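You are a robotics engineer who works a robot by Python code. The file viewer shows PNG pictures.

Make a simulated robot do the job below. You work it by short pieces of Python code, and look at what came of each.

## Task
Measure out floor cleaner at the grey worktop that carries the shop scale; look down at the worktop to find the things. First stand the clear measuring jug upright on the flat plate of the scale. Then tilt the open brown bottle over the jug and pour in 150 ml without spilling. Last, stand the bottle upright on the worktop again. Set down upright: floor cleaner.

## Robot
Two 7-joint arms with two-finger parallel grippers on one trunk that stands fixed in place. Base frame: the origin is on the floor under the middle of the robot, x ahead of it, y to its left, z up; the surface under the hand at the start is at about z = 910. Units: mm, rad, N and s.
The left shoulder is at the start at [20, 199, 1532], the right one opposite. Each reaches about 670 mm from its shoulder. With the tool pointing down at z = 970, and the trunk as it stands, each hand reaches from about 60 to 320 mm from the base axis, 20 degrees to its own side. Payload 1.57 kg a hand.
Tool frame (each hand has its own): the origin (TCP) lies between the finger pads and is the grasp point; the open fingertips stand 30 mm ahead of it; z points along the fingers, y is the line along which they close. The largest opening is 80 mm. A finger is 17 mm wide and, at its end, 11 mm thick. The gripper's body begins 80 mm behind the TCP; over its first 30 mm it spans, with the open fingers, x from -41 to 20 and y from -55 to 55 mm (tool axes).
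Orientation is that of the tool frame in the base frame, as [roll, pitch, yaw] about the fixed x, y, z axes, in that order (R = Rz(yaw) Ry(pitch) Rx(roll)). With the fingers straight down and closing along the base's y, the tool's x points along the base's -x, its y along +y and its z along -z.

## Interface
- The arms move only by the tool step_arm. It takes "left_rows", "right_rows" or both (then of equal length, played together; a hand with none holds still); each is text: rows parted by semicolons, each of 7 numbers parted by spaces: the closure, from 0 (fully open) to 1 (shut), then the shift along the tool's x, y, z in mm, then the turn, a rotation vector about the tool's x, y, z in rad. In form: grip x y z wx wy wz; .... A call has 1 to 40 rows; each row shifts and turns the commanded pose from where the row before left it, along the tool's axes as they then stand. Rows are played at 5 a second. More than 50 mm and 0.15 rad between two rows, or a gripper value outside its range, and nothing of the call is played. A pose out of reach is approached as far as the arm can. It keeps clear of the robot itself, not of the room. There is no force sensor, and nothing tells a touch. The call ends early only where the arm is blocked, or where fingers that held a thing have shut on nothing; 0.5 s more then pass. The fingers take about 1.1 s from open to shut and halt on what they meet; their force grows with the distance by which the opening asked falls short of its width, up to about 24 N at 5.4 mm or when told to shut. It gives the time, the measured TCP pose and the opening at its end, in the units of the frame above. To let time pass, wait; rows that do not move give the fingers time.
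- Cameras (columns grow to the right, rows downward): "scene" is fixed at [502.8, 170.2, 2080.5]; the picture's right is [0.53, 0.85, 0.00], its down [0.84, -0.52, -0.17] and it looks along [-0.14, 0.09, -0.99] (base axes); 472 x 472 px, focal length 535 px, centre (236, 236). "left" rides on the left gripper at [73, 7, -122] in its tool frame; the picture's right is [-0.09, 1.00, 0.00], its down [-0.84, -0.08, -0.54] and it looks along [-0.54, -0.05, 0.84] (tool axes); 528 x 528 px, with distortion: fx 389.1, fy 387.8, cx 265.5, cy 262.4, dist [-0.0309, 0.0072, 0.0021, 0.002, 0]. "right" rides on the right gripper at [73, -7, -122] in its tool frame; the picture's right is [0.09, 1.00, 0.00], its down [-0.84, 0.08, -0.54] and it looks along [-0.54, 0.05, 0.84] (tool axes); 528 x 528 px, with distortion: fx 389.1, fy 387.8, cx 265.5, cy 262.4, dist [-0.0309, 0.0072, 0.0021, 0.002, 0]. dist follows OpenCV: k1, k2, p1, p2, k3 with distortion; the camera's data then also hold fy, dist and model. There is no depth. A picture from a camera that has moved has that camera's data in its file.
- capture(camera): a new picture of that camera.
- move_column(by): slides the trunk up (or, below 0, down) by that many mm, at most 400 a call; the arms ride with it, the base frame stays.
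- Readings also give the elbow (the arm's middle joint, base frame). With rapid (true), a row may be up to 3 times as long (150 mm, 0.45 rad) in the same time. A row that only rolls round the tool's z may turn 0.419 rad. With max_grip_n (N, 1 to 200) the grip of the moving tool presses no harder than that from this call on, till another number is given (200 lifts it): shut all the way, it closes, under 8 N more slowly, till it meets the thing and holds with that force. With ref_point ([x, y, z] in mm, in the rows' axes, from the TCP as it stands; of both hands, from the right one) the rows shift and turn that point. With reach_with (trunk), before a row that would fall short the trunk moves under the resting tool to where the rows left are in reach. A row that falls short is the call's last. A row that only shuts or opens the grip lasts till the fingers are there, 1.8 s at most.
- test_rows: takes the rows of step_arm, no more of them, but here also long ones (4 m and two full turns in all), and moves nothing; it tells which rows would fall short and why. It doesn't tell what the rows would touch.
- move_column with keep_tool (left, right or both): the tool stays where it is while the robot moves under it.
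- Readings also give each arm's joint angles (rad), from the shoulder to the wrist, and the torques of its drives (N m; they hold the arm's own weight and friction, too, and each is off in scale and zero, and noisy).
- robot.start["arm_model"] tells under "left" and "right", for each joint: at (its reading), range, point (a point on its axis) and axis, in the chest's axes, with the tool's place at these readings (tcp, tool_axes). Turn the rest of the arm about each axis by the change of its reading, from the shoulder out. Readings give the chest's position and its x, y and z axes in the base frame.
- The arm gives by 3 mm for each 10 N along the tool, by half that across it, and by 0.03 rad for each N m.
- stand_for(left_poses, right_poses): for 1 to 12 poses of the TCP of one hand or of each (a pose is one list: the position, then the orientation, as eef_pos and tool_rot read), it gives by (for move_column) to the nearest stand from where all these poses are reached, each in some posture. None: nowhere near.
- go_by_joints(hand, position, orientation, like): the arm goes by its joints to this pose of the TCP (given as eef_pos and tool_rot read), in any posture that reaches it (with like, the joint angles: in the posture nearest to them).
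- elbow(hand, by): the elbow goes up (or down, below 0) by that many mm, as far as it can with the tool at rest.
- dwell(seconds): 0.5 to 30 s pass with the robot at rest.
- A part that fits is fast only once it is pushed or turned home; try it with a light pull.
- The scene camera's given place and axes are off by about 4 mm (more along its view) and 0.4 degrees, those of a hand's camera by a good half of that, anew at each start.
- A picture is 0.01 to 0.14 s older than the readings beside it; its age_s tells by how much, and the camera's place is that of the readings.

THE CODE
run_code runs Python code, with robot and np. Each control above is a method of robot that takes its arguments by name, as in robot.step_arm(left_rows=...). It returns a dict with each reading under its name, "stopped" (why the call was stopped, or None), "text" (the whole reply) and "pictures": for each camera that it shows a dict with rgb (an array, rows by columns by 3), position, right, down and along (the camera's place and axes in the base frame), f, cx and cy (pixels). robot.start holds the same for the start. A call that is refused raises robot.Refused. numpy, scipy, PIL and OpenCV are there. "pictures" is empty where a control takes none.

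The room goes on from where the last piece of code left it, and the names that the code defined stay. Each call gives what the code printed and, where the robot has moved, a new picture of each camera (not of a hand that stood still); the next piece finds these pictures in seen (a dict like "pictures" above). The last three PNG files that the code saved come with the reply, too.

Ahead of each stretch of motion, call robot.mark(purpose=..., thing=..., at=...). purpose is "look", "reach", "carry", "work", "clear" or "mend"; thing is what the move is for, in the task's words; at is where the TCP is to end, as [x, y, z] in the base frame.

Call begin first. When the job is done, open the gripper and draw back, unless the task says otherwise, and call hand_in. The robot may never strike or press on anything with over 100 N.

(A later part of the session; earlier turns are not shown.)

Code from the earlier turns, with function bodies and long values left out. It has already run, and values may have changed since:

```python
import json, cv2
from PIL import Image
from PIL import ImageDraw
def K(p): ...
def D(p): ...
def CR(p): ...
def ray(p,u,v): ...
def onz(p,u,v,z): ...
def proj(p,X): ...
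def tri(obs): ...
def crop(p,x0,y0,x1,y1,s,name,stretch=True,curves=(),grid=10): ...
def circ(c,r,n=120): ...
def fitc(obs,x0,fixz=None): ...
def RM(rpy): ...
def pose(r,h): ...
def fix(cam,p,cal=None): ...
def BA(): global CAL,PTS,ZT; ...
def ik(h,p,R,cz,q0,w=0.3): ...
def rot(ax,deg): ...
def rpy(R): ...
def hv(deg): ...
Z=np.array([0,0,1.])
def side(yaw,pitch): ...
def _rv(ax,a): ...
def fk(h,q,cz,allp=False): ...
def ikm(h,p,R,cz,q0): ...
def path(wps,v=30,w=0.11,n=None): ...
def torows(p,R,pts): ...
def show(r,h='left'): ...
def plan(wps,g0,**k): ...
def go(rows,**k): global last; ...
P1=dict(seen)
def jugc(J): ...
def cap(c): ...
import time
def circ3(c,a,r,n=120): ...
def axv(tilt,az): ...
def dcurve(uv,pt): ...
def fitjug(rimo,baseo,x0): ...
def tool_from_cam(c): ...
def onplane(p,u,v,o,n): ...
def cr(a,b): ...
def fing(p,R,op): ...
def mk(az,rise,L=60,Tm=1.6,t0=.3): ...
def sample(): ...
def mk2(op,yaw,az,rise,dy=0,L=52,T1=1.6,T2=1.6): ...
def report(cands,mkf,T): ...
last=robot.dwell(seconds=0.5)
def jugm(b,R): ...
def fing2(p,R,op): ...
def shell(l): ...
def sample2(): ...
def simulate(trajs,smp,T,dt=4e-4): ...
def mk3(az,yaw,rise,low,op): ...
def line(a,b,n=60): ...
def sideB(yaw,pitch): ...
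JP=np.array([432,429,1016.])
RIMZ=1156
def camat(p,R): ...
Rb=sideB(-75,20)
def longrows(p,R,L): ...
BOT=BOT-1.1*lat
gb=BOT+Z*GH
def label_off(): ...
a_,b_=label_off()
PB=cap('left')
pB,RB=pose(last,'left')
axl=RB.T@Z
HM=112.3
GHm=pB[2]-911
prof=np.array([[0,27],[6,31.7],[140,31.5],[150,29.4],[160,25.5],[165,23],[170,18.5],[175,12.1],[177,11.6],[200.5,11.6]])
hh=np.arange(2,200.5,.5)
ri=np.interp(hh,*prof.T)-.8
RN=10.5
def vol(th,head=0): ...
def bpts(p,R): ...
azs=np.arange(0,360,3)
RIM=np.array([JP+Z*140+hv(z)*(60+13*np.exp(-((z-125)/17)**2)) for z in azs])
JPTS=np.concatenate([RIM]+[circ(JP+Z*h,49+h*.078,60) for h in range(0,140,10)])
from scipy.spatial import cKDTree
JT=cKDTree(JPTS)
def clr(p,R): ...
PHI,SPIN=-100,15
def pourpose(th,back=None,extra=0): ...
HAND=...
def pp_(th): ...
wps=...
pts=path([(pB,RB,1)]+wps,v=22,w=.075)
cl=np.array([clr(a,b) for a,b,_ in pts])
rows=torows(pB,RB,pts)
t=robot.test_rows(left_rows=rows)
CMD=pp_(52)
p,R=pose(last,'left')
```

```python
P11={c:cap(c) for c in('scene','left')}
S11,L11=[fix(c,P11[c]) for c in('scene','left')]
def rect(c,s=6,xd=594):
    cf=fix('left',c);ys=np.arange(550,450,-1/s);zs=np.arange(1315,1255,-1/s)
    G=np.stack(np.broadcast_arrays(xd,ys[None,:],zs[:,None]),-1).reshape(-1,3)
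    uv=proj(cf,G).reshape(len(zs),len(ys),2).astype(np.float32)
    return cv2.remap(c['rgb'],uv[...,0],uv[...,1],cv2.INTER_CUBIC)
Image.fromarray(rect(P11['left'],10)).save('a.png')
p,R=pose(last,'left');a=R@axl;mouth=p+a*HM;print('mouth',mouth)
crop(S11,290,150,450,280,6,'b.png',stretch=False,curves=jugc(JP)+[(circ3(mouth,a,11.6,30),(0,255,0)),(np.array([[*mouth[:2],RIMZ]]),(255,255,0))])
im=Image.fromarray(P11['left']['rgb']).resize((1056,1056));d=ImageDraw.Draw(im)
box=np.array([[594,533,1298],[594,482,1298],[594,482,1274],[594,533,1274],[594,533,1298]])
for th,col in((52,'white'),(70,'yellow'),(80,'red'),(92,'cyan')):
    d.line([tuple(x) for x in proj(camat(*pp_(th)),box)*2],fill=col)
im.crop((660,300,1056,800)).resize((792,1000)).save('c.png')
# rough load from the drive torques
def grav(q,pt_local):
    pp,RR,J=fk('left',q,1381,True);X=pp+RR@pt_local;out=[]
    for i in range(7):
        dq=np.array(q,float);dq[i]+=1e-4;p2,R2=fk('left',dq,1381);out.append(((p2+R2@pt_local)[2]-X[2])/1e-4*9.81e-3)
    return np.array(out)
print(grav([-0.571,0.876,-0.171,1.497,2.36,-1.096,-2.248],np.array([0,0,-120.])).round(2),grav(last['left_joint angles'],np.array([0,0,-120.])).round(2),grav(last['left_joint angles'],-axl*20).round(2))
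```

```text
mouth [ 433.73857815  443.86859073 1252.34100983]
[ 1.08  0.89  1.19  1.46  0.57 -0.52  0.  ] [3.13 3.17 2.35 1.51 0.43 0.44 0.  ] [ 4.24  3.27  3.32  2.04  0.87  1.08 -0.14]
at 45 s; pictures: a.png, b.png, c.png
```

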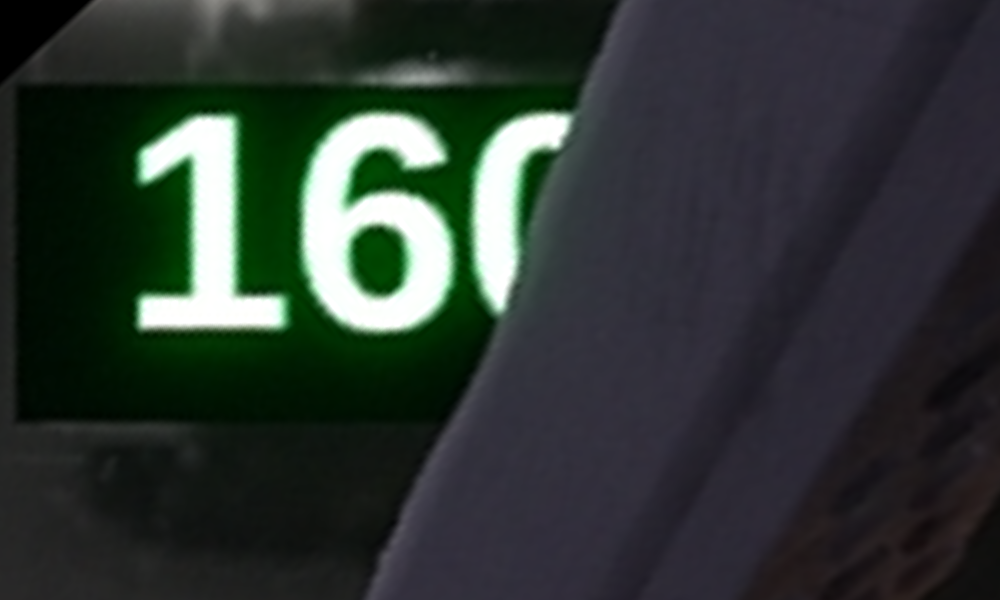

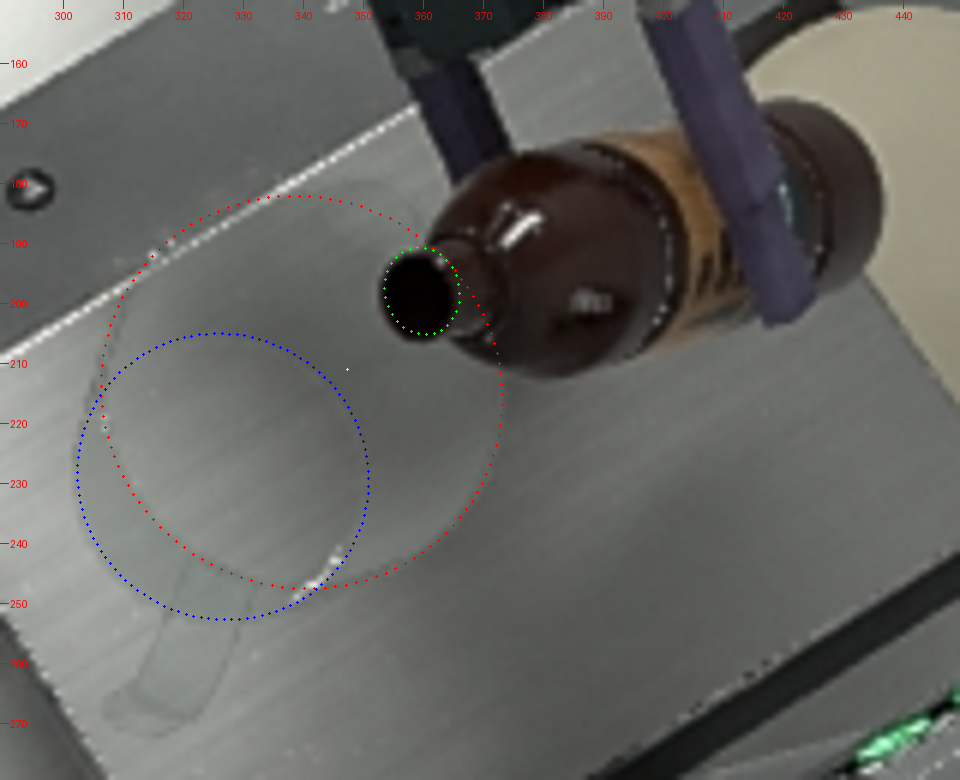

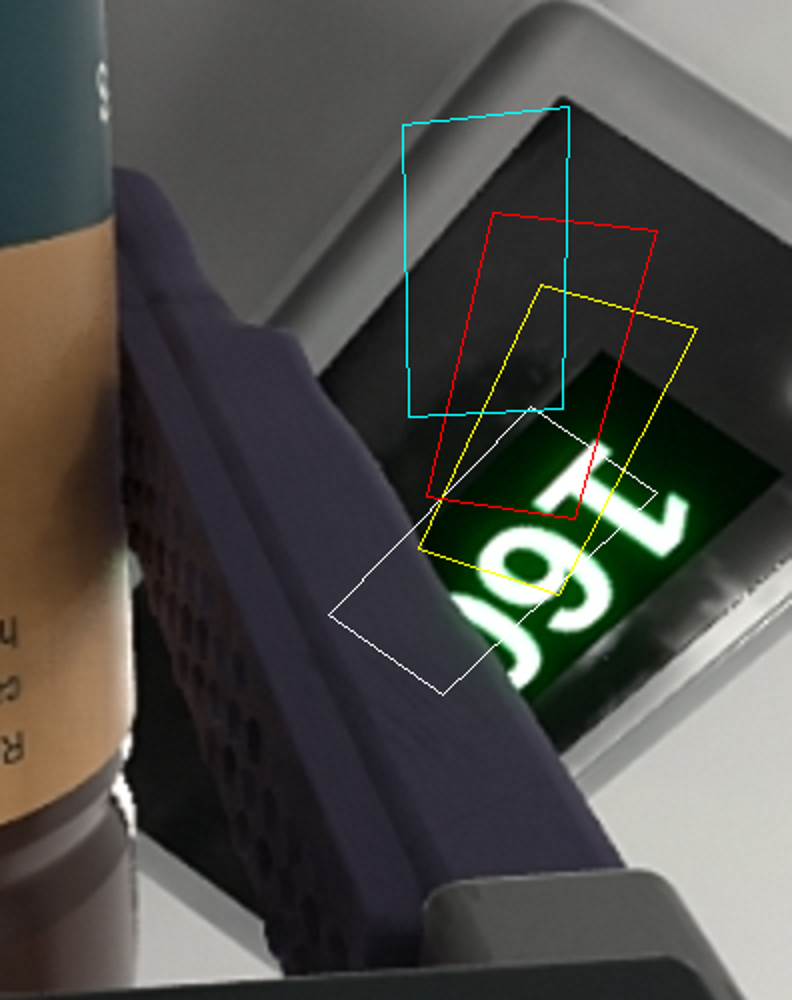

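```python
TH=52
def tilt_to(th,n,quiet=False):
    global TH,last
    k=np.arange(n)+.5; vel=np.minimum(1,np.minimum(k,n-k)/2); u=np.cumsum(vel)/vel.sum()
    rows=torows(*pp_(TH),[(*pp_(TH+(th-TH)*x),1) for x in u]); last=robot.step_arm(left_rows=rows); TH=th
    assert not last['stopped'],last['stopped']
    p,R=pose(last,'left');a=R@axl
    if not quiet: print('t',last['time_s'],'cmd',th,'tilt',np.degrees(np.arccos(a[2])).round(2),'mouth',(p+a*HM).round(1),clr(p,R),last['left_opening'])
    return np.degrees(np.arccos(a[2]))
robot.mark(purpose='work',thing='floor cleaner',at=list(map(float,pp_(86)[0].round())))
tilt_to(69,8)
c=cap('left'); C160=c; Image.fromarray(rect(c,10)).save('a.png')
from PIL import ImageFont
for fn in('LiberationSans-Bold.ttf','Arimo-Bold.ttf','DejaVuSans-Bold.ttf'):
    try: ImageFont.truetype(fn,100); print(fn,'ok')
    except Exception as e: print(fn,'no')
print(ImageFont.load_default(100))
```

```text
t 47.5 cmd 69 tilt 68.45 mouth [ 434.2  434.9 1225.2] (13, 23, 1125, 68) 62.6
LiberationSans-Bold.ttf no
Arimo-Bold.ttf no
DejaVuSans-Bold.ttf no
<PIL.ImageFont.FreeTypeFont object at 0x7f375cfdc850>
at 48 s; pictures: scene, left, a.png
```

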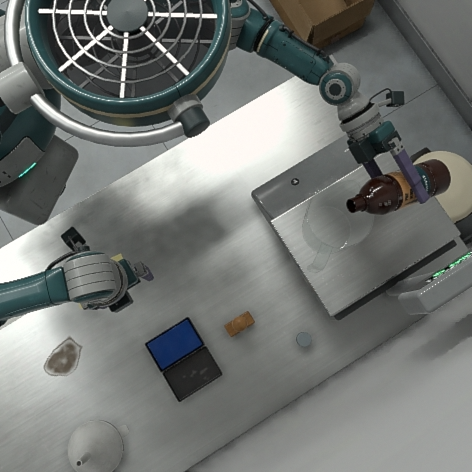

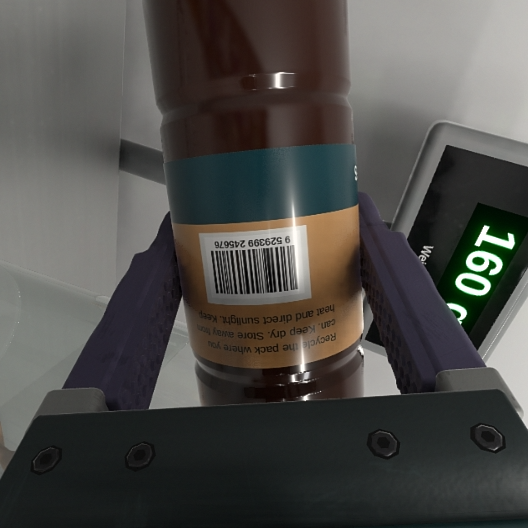

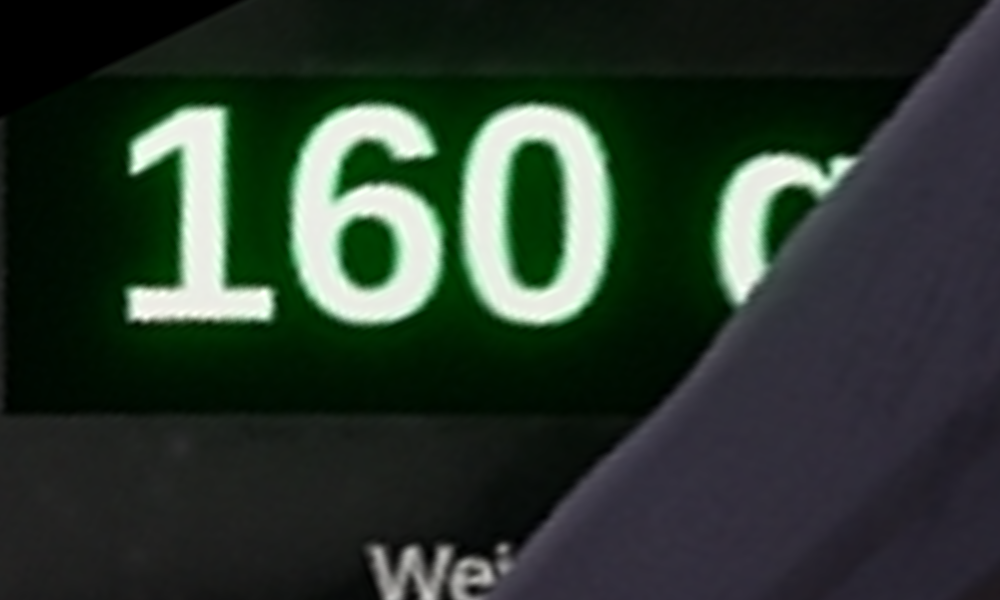

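```python
from scipy.interpolate import CubicSpline
def norm(m):
    ys,xs=np.where(m);m=m[ys.min():ys.max()+1,xs.min():xs.max()+1].astype(np.float32)
    return cv2.GaussianBlur(cv2.resize(m,(24,34),interpolation=cv2.INTER_AREA),(0,0),1.0)
def glyphs(c):
    w=rect(c,4);m=((w[...,0]>150)&(w[...,1]>190)).astype(np.uint8)
    n,lab,s,_=cv2.connectedComponentsWithStats(m)
    ids=sorted([i for i in range(1,n) if 76<s[i,3]<100 and 45<s[i,2]<78 and s[i,0]<235],key=lambda i:s[i,0])
    if len(ids)==3: return [norm(lab==i) for i in ids],w
    big=[i for i in range(1,n) if 76<s[i,3]<100 and s[i,0]<235];mm=np.isin(lab,big);xs=np.where(mm.any(0))[0]
    if len(xs) and 180<xs[-1]-xs[0]<215:
        cx=(xs[0]+xs[-1])/2;e=[0,int(cx-33.5),int(cx+33.5),mm.shape[1]];return [norm(mm[:,e[i]+1:e[i+1]-1]) for i in range(3)],w
    return None,w
def stroke(parts):
    im=np.zeros((300,260),np.uint8)
    for pts_,wd in parts:
        P=np.array(pts_,float)+40
        if wd==0: cv2.fillPoly(im,[P.astype(np.int32)],1);continue
        if len(P)>2: s=np.r_[0,np.cumsum(np.linalg.norm(np.diff(P,axis=0),axis=1))];P=CubicSpline(s,P)(np.linspace(0,s[-1],60))
        cv2.polylines(im,[P.astype(np.int32)],False,1,wd)
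    return norm(im>0)
def bx(a,b,c,d): return([(a,b),(c,b),(c,d),(a,d)],0)
HD={2:[([(22,52),(42,24),(75,17),(112,30),(123,62),(100,102),(50,145),(22,192)],40),bx(0,180,147,215)],
3:[([(24,46),(45,22),(78,17),(115,32),(122,62),(100,95),(70,104)],38),([(70,106),(108,116),(131,155),(115,190),(78,201),(40,193),(21,168)],39)],
4:[bx(95,0,136,213),bx(0,137,165,170),([(88,0),(112,20),(30,145),(0,137)],0)],
5:[bx(14,0,140,34),([(14,0),(52,0),(46,118),(6,118)],0),([(42,103),(80,87),(118,103),(131,143),(115,185),(76,199),(40,191),(21,168)],39)],
7:[bx(0,0,146,35),([(125,28),(90,85),(66,140),(57,195)],43),bx(35,190,79,213)],
8:[([(77,100),(40,85),(29,55),(45,24),(77,15),(109,24),(125,55),(114,85),(77,100)],36),([(77,104),(36,120),(22,157),(40,194),(77,204),(114,194),(132,157),(118,120),(77,104)],38)]}
TPL=[(d,stroke(v)) for d,v in HD.items()]
g,_=glyphs(C160);TPL+=[(1,g[0]),(6,g[1]),(0,g[2]),(9,g[1][::-1,::-1].copy())]
AIL=[]
for d in range(10):
    im=Image.new('L',(300,400));ImageDraw.Draw(im).text((40,10),str(d),font=ImageFont.load_default(280),fill=255,stroke_width=9);AIL.append((d,norm(np.array(im)>128)))
def cls(g,T):
    sc=np.full(10,-1.)
    for d,t in T: sc[d]=max(sc[d],np.corrcoef(g.ravel(),t.ravel())[0,1])
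    o=np.argsort(-sc);return int(o[0]),round(sc[o[0]],2),round(sc[o[1]],2)
print([(d,cls(t,TPL)) for d,t in AIL]);print([(d,cls(t,AIL)) for d,t in TPL])
Image.fromarray((np.r_[np.concatenate([t for d,t in sorted(TPL,key=lambda a:a[0])],1),np.concatenate([t for d,t in AIL],1)]*255).astype(np.uint8)).resize((960,272)).save('a.png')
TPL+=[a for a in AIL if a[0]!=1]
def read():
    c=cap('left');g,w=glyphs(c)
    if g is None: return None,0,w,c
    r=[cls(x,TPL) for x in g];return r[0][0]*100+r[1][0]*10+r[2][0],min(a[1] for a in r),w,c
t0=time.time();print(read()[:2],time.time()-t0);t0=time.time();glyphs(C160);print(time.time()-t0)
```

```text
[(0, (0, np.float64(0.98), np.float64(0.69))), (1, (3, np.float64(0.34), np.float64(0.25))), (2, (2, np.float64(0.86), np.float64(0.38))), (3, (3, np.float64(0.93), np.float64(0.77))), (4, (4, np.float64(0.88), np.float64(0.13))), (5, (5, np.float64(0.95), np.float64(0.8))), (6, (6, np.float64(0.85), np.float64(0.79))), (7, (7, np.float64(0.91), np.float64(0.41))), (8, (8, np.float64(0.98), np.float64(0.76))), (9, (9, np.float64(0.85), np.float64(0.76)))]
[(2, (2, np.float64(0.86), np.float64(0.48))), (3, (3, np.float64(0.93), np.float64(0.73))), (4, (4, np.float64(0.88), np.float64(0.19))), (5, (5, np.float64(0.95), np.float64(0.65))), (7, (7, np.float64(0.91), np.float64(0.25))), (8, (8, np.float64(0.98), np.float64(0.79))), (1, (2, np.float64(0.36), np.float64(0.26))), (6, (6, np.float64(0.85), np.float64(0.8))), (0, (0, np.float64(0.98), np.float64(0.77))), (9, (9, np.float64(0.85), np.float64(0.69)))]
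(160, np.float64(0.99)) 0.7548003196716309
0.023614168167114258
at 48 s; pictures: a.png
```

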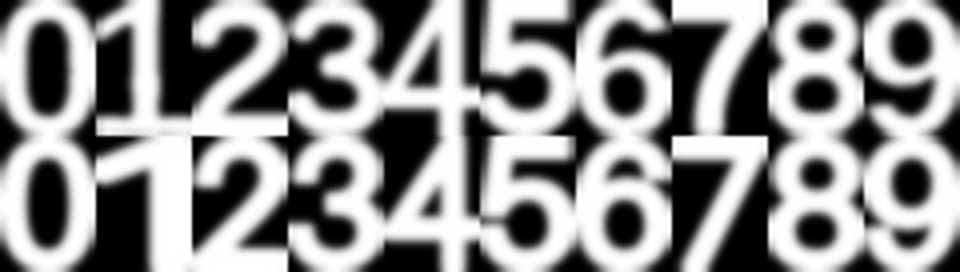

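```python
LOG=[(last['time_s'],0)];IM=[];FULL=[];bad=0;dth=1.0;why=''
try:
    for it in range(110):
        if abs(dth)>0.04: tl=tilt_to(round(TH+dth,3),1,quiet=True)
        else: last=robot.dwell(seconds=0.5)
        v,conf,w,c=read();IM.append(w);FULL.append(c);t=last['time_s']
        if v is None or conf<.7 or not(-5<=v-160-LOG[-1][1]<=45):
            print(t,TH,'bad reading',v,conf);bad+=1;dth=0
            if bad>=2 or LOG[-1][1]>135: why='unreadable';break
            continue
        bad=0;m_=v-160;LOG.append((t,m_));ref=LOG[max(0,len(LOG)-3)];r_=max(0,(m_-ref[1])/(t-ref[0]));dt=t-LOG[-2][0]
        print(f'{t} cmd {TH:.2f} tilt {tl:.2f} net {m_} rate {r_:.1f} conf {conf}')
        if m_+r_*0.8>=149.5: why='target';break
        if m_<2: dth=1.0 if TH<77 else 0.8
        else:
            rem=150-m_-r_*.5; rs=np.clip(rem/3.0,3.5,16); ff=np.interp(rem,[25,55],[.35,1])
            dth=float(np.clip(ff*rs*min(dt,.8)/20+0.22*(np.sqrt(rs)-np.sqrt(r_)),-1,.75))
        if TH+dth>98: why='tilt limit';break
finally:
    THpour=TH; tilt_to(max(TH-9,62),2)
last=robot.dwell(seconds=1.5); v,conf,w,c=read(); IM.append(w); print(why,'final',v,conf)
T=[cv2.resize(i[20:150,30:330],(150,65)) for i in IM];T+=[T[0]*0]*(-len(T)%8)
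Image.fromarray(np.concatenate([np.concatenate(T[i:i+8],1) for i in range(0,len(T),8)])).save('a.png')
k=[i for i,l in enumerate(LOG[1:]) if l[1]>70]
if k: Image.fromarray(FULL[k[0]]['rgb']).save('b.png')
```

```text
48.7 cmd 70.00 tilt 69.20 net 0 rate 0.0 conf 0.99
49.1 cmd 71.00 tilt 70.28 net 0 rate 0.0 conf 0.99
49.9 cmd 72.00 tilt 71.63 net 0 rate 0.0 conf 0.99
50.8 cmd 73.00 tilt 72.46 net 0 rate 0.0 conf 0.99
51.6 cmd 74.00 tilt 73.40 net 0 rate 0.0 conf 0.99
52.2 cmd 75.00 tilt 74.26 net 0 rate 0.0 conf 0.99
52.8 cmd 76.00 tilt 75.20 net 0 rate 0.0 conf 0.99
53.4 cmd 77.00 tilt 76.32 net 0 rate 0.0 conf 0.99
54.2 cmd 77.80 tilt 77.22 net 0 rate 0.0 conf 0.99
54.9 cmd 78.60 tilt 78.10 net 0 rate 0.0 conf 0.99
55.7 cmd 79.40 tilt 78.38 net 0 rate 0.0 conf 0.99
56.6 cmd 80.20 tilt 79.83 net 0 rate 0.0 conf 0.99
57.5 cmd 81.00 tilt 80.27 net 0 rate 0.0 conf 0.99
58.1 cmd 81.80 tilt 81.15 net 0 rate 0.0 conf 0.99
58.8 cmd 82.60 tilt 82.10 net 5 rate 3.8 conf 0.96
59.4 cmd 83.35 tilt 82.60 net 15 rate 11.5 conf 0.97
60.3 cmd 83.96 tilt 83.46 net 25 rate 13.3 conf 0.96
61.1 cmd 84.68 tilt 84.11 net 35 rate 11.8 conf 0.95
62.0 cmd 85.43 tilt 84.92 net 45 rate 11.8 conf 0.95
62.6 cmd 86.18 tilt 85.56 net 55 rate 13.3 conf 0.94
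63.4 cmd 86.74 tilt 85.99 net 70 rate 17.9 conf 0.95
64.1 cmd 87.33 tilt 86.41 net 80 rate 16.7 conf 0.97
64.9 cmd 87.87 tilt 87.51 net 90 rate 13.3 conf 0.95
65.5 cmd 88.56 tilt 87.86 net 100 rate 14.3 conf 0.97
66.1 cmd 88.88 tilt 88.47 net 110 rate 16.7 conf 0.97
66.8 cmd 88.88 tilt 88.47 net 120 rate 15.4 conf 0.94
67.3 cmd 88.71 tilt 88.51 net 130 rate 16.7 conf 0.97
68.1 cmd 88.28 tilt 87.75 net 135 rate 11.5 conf 0.96
69.2 cmd 87.99 tilt 87.44 net 140 rate 5.3 conf 0.95
69.6 cmd 87.95 tilt 87.44 net 140 rate 3.3 conf 0.95
70.3 cmd 87.95 tilt 87.44 net 140 rate 0.0 conf 0.94
71.0 cmd 88.40 tilt 87.77 net 140 rate 0.0 conf 0.96
71.5 cmd 88.85 tilt 88.15 net 145 rate 4.2 conf 0.96
72.2 cmd 88.85 tilt 88.15 net 150 rate 8.3 conf 0.96
t 73.1 cmd 79.854 tilt 79.22 mouth [ 434.1  435.2 1211.4] (13, 19, 1145, 79) 62.8
target final 310 0.96
at 75 s; pictures: scene, left, a.png, b.png
```

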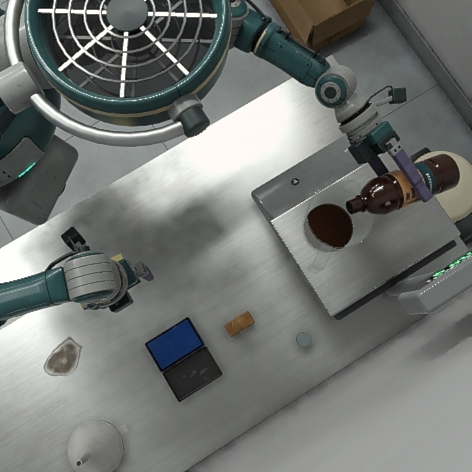

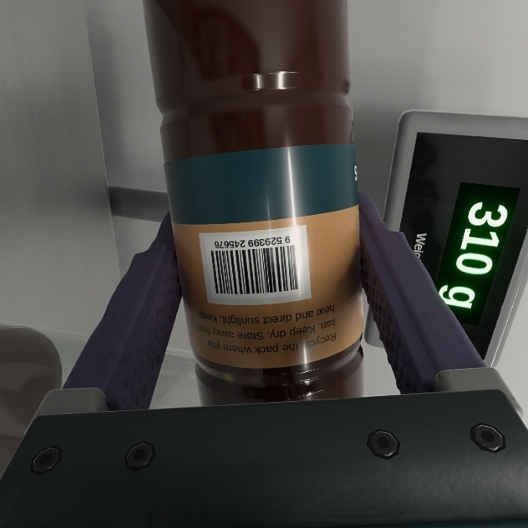

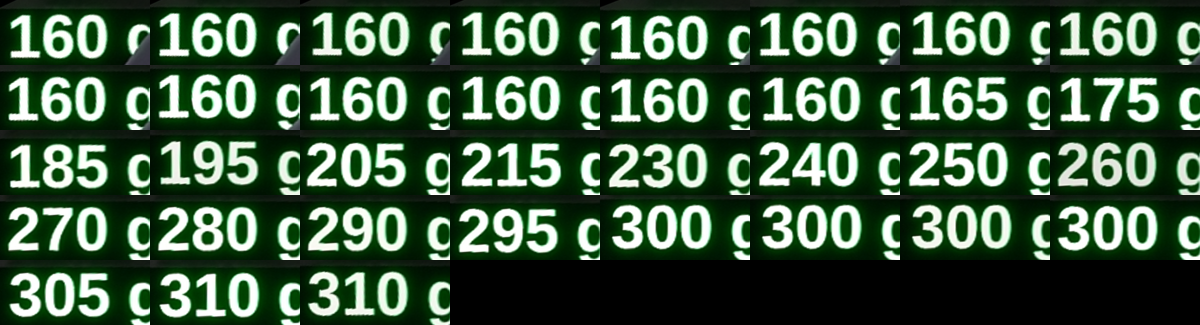

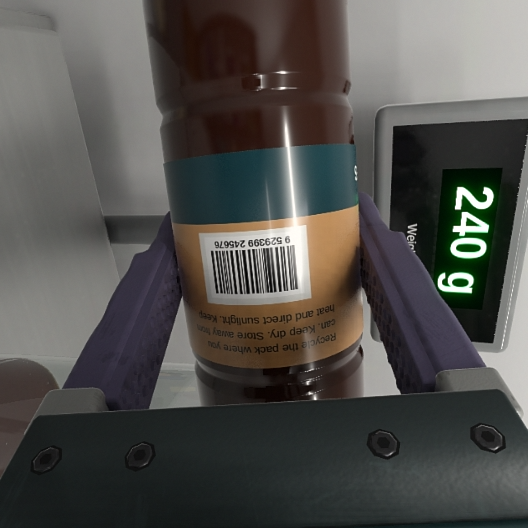

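```python
P12={c:cap(c) for c in('scene','left')}
S12,L12=[fix(c,P12[c]) for c in('scene','left')]
cvs=[(circ(JP+Z*h,46+h*.078),col) for h,col in((3,(0,0,255)),(25,(0,255,0)))]
crop(L12,0,220,200,440,5,'a.png',stretch=(30,170),curves=cvs+jugc(JP)[:1])
crop(S12,255,140,440,320,6,'b.png',stretch=False,curves=cvs[1:]+jugc(JP)[:1])
print(read()[:2], 'ml for 22 mm',np.pi*47.1**2*22e-3,'ml from tilt',vol(81.3)-vol(88.4))
im=np.concatenate([PB['rgb'][:400,130:380],P12['left']['rgb'][:400,130:380]],1);Image.fromarray(im).resize((1000,800)).save('c.png')
```

```text
(310, np.float64(0.96)) ml for 22 mm 153.32549229030295 ml from tilt 144.08844113151181
at 75 s; pictures: a.png, b.png, c.png
```

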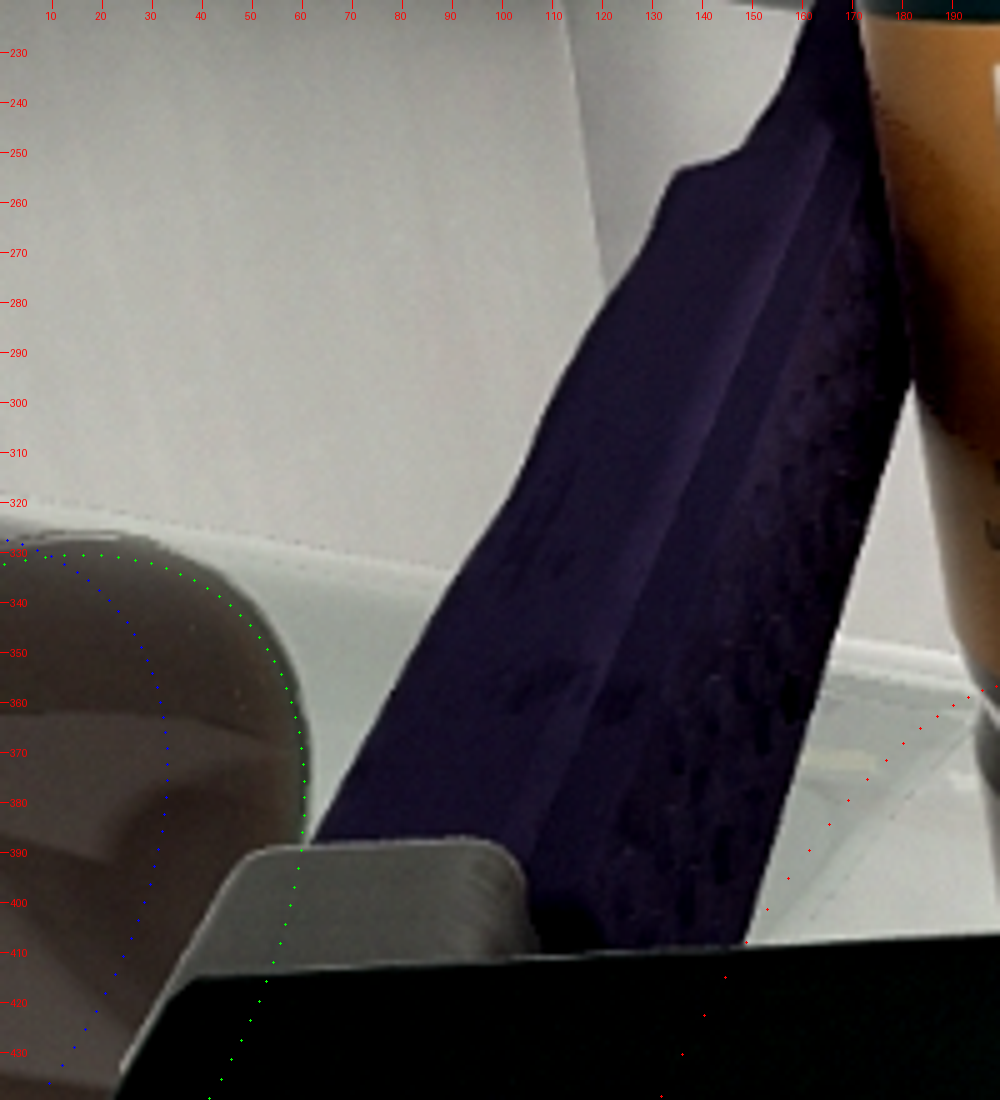

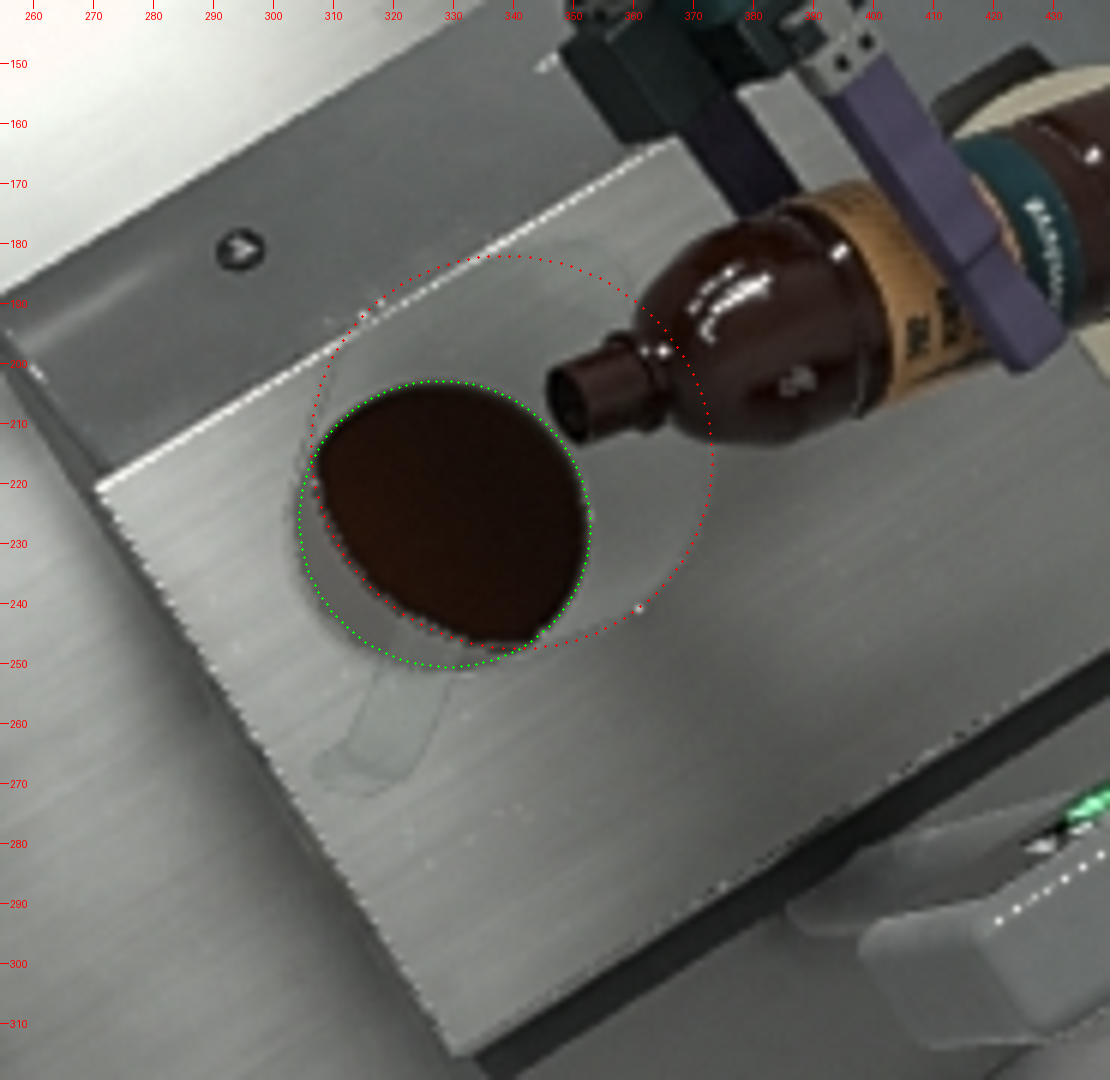

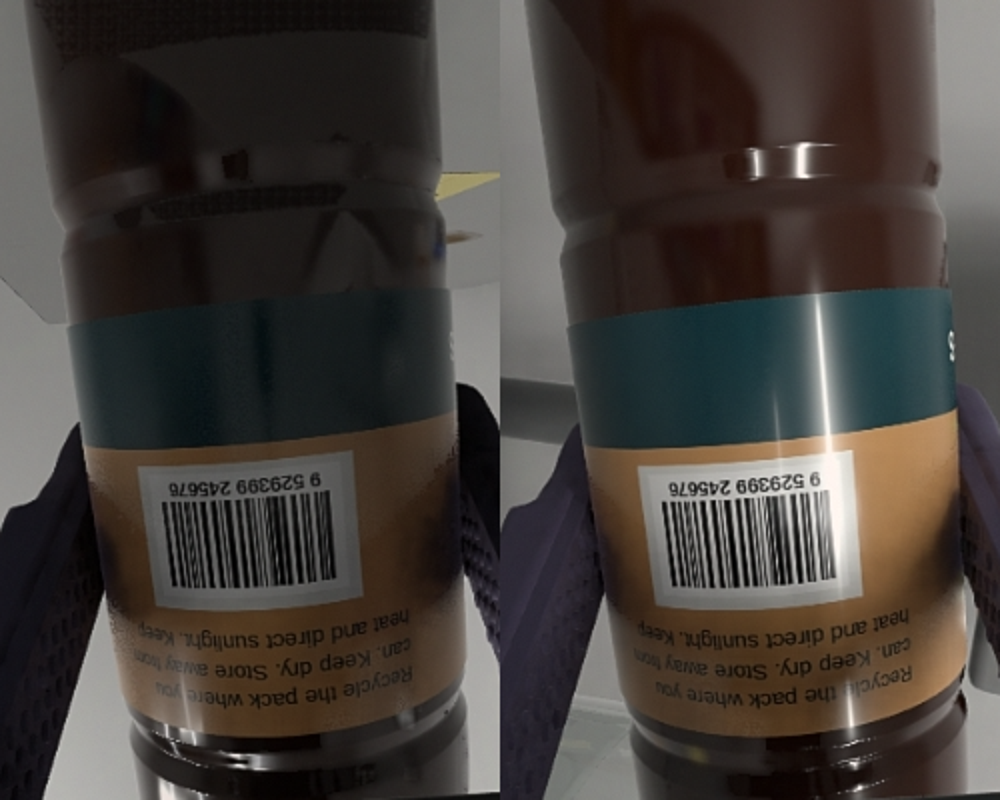

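```python
wps=[(*pp_(TH),1),(*pourpose(66,extra=8),1),(*pourpose(52,extra=12),1),(np.array([410,550,1212.]),rot(hv(-10),32)@sideB(-25,20),1),(np.array([320,530,1210.]),rot(hv(-10),10)@sideB(-32,20),1),(np.array([215,355,1150.]),sideB(-55,20),1),(pB+[0,8,55],RB,1),(pB+Z*10,RB,1)]
pts=path(wps,v=24,w=.09);cl=np.array([clr(a,b) for a,b,_ in pts]);print(len(pts),cl.min(0)); assert cl[:,:2].min()>=14 and len(pts)<=40
rows=torows(*pp_(TH),pts)
t=robot.test_rows(left_rows=rows); assert 'every row' in t['text'],t['text']
robot.mark(purpose='carry',thing='open brown bottle',at=list(map(float,pB.round())))
go(rows); p,R=pose(last,'left'); print('tilt',np.degrees(np.arccos((R@axl)[2])),p-pB)
assert not last['stopped'] and np.linalg.norm(p-pB-Z*10)<6
go(plan([(pB-Z*0.8,RB,1)],1,n=4)); p,R=pose(last,'left'); print('tilt',np.degrees(np.arccos((R@axl)[2])),p-pB)
```

```text
36 [ 16  15 921   0]
t 82.5 stop None [159.8, 199.4, 1009.9] [3.13, 1.225, 1.823] open 62.8 
 q [-0.585, 0.531, 0.255, 1.545, 1.918, -1.415, -2.012] tq [-0.13, 3.82, 2.03, 3.14, 1.05, -0.52, 0.06] elbow [-73.1, 326.1, 1201.5] chest [-0.2, -0.1, 1383.0]
tilt 0.17478104177710396 [ 0.3  1.6 10.6]
t 83.7 stop None [158.2, 198.4, 1000.3] [3.125, 1.226, 1.82] open 62.8 
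 q [-0.555, 0.517, 0.234, 1.487, 1.908, -1.421, -2.051] tq [0.26, 3.44, 1.56, 1.6, 0.14, 0.13, 0.03] elbow [-65.3, 324.5, 1193.6] chest [-0.2, -0.1, 1383.1]
tilt 0.09643826188228379 [-1.3  0.6  1. ]
at 84 s; pictures: scene, left
```

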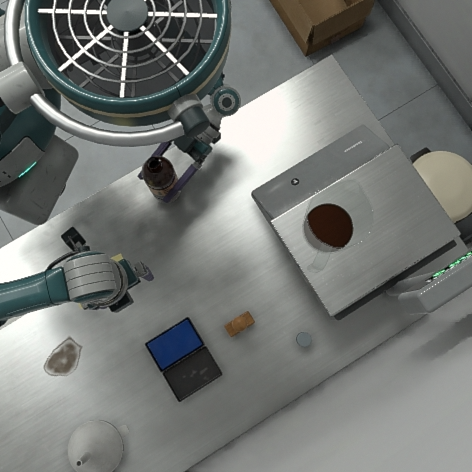

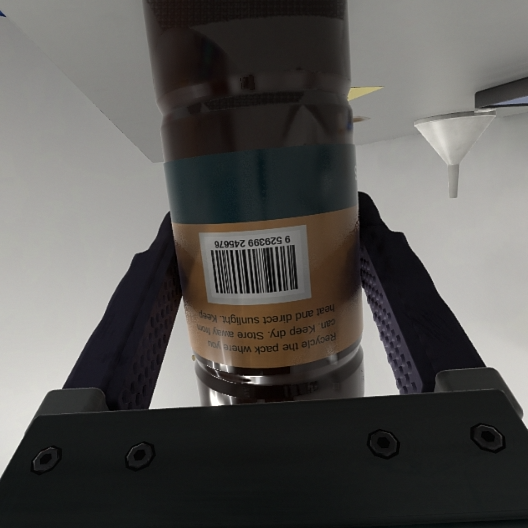

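```python
p,R=pose(last,'left'); e1=p-R[:,2]*75; e2=p-R[:,2]*150+Z*35
rows=plan([(e1,R,0),(e2,R,0)],0,v=22)
t=robot.test_rows(left_rows=rows); assert 'every row' in t['text'],t['text']
robot.mark(purpose='clear',thing='open brown bottle',at=list(map(float,e2.round())))
go('0 0 0 0 0 0 0'); assert last['left_opening']>77
go(rows)
PF=cap('scene'); df=np.abs(PF['rgb'].astype(float)-P1['scene']['rgb']).clip(0,85)*3
Image.fromarray(np.concatenate([P1['scene']['rgb'],PF['rgb'],df.astype(np.uint8)],1)).save('a.png')
crop(fix('scene',PF),240,110,472,330,5,'b.png',stretch=False,grid=0)
```

```text
t 84.5 stop None [159.2, 198.0, 998.7] [3.126, 1.226, 1.82] open 80.1 
 q [-0.552, 0.517, 0.232, 1.482, 1.906, -1.421, -2.053] tq [0.0, 3.51, 1.87, 2.32, 0.7, -0.38, 0.02] elbow [-66.1, 321.2, 1194.0] chest [-0.2, -0.1, 1383.0]
t 87.8 stop None [122.1, 333.2, 1083.2] [3.125, 1.226, 1.82] open 80.1 
 q [-0.747, 0.806, 0.593, 1.281, 2.185, -1.785, -2.117] tq [-1.11, 5.34, 2.91, 1.49, 0.66, -0.37, -0.02] elbow [-69.2, 382.5, 1255.0] chest [-0.2, -0.1, 1383.2]
at 88 s; pictures: scene, left, a.png, b.png
```

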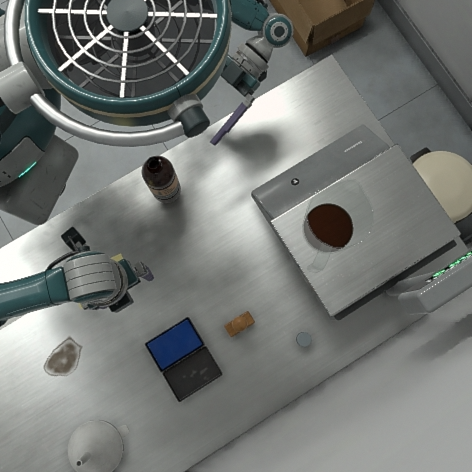

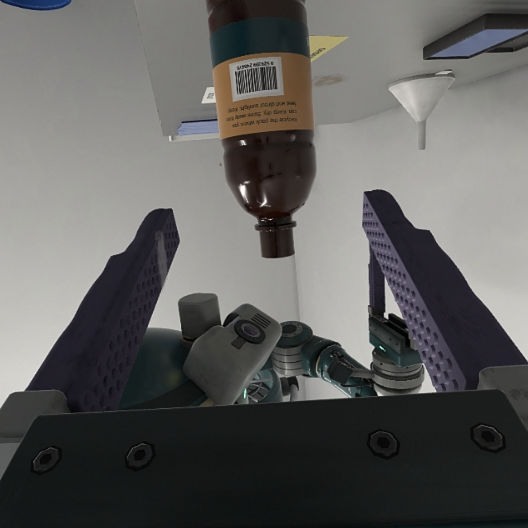

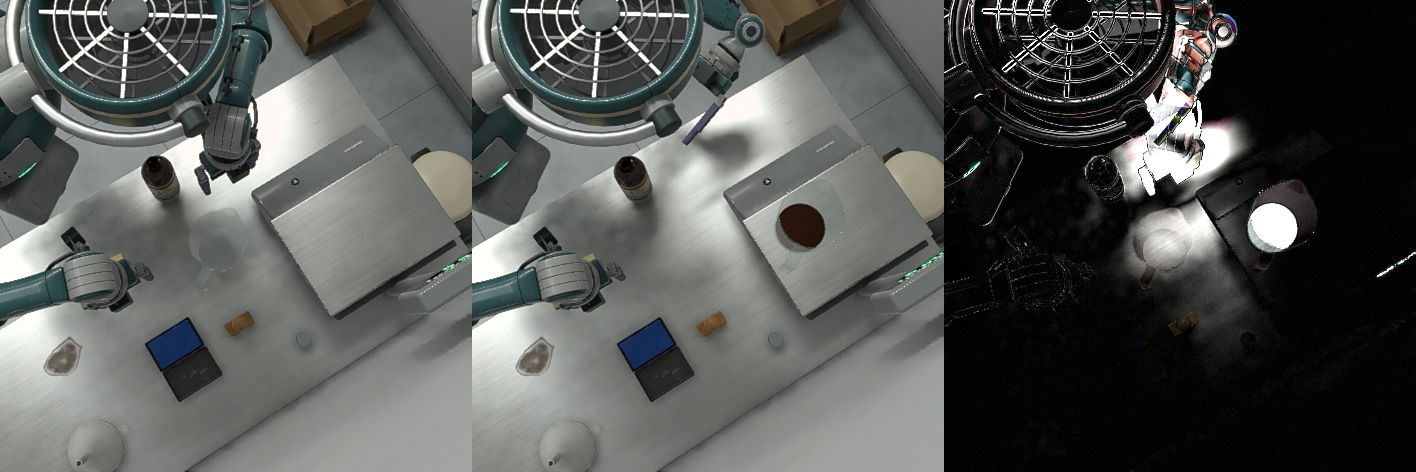

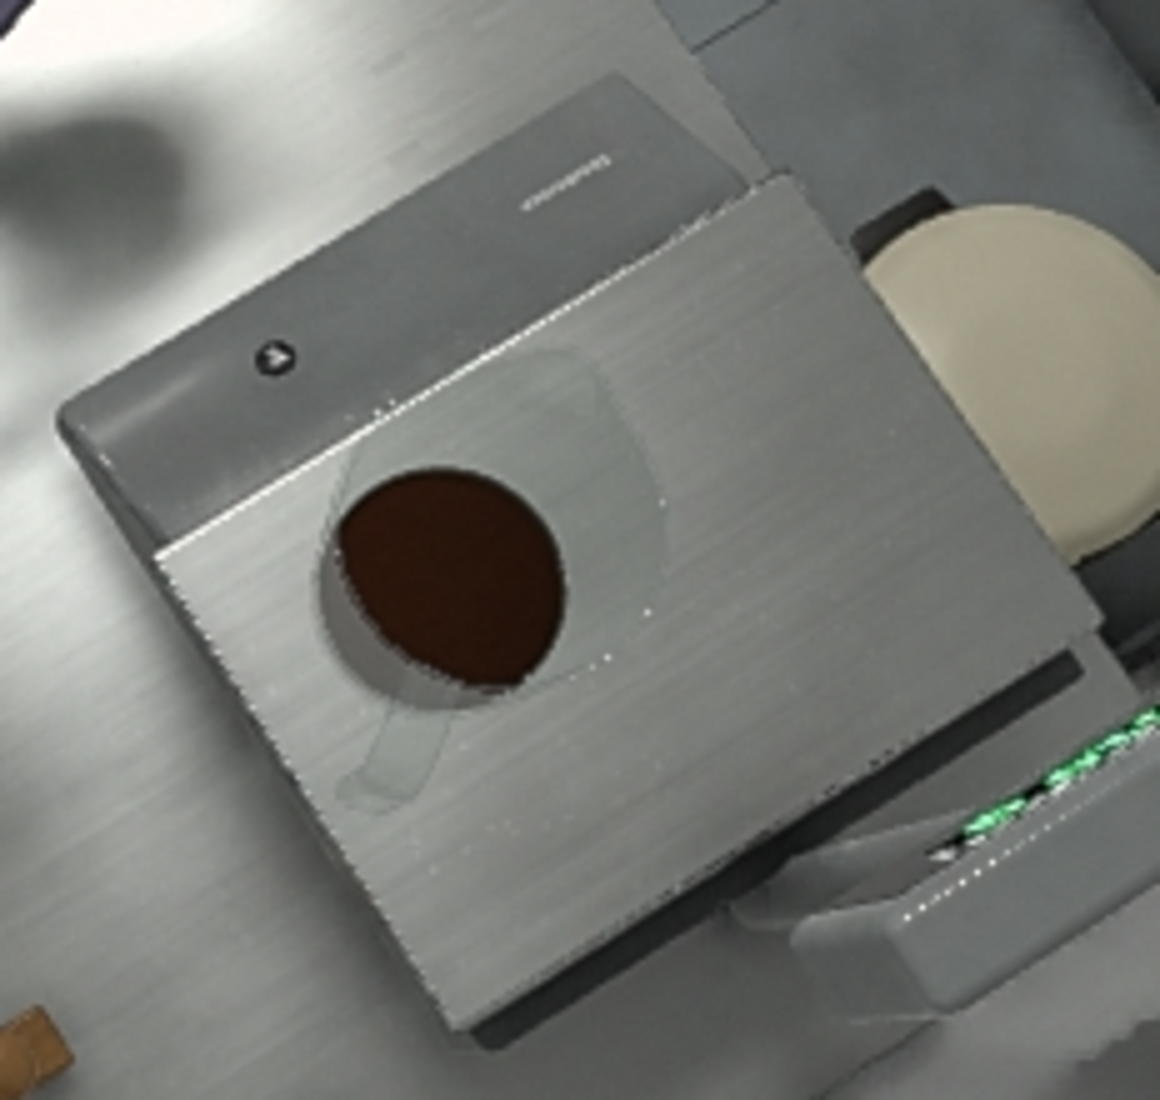

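Request:
hand_in()

```text
Handed in.
```

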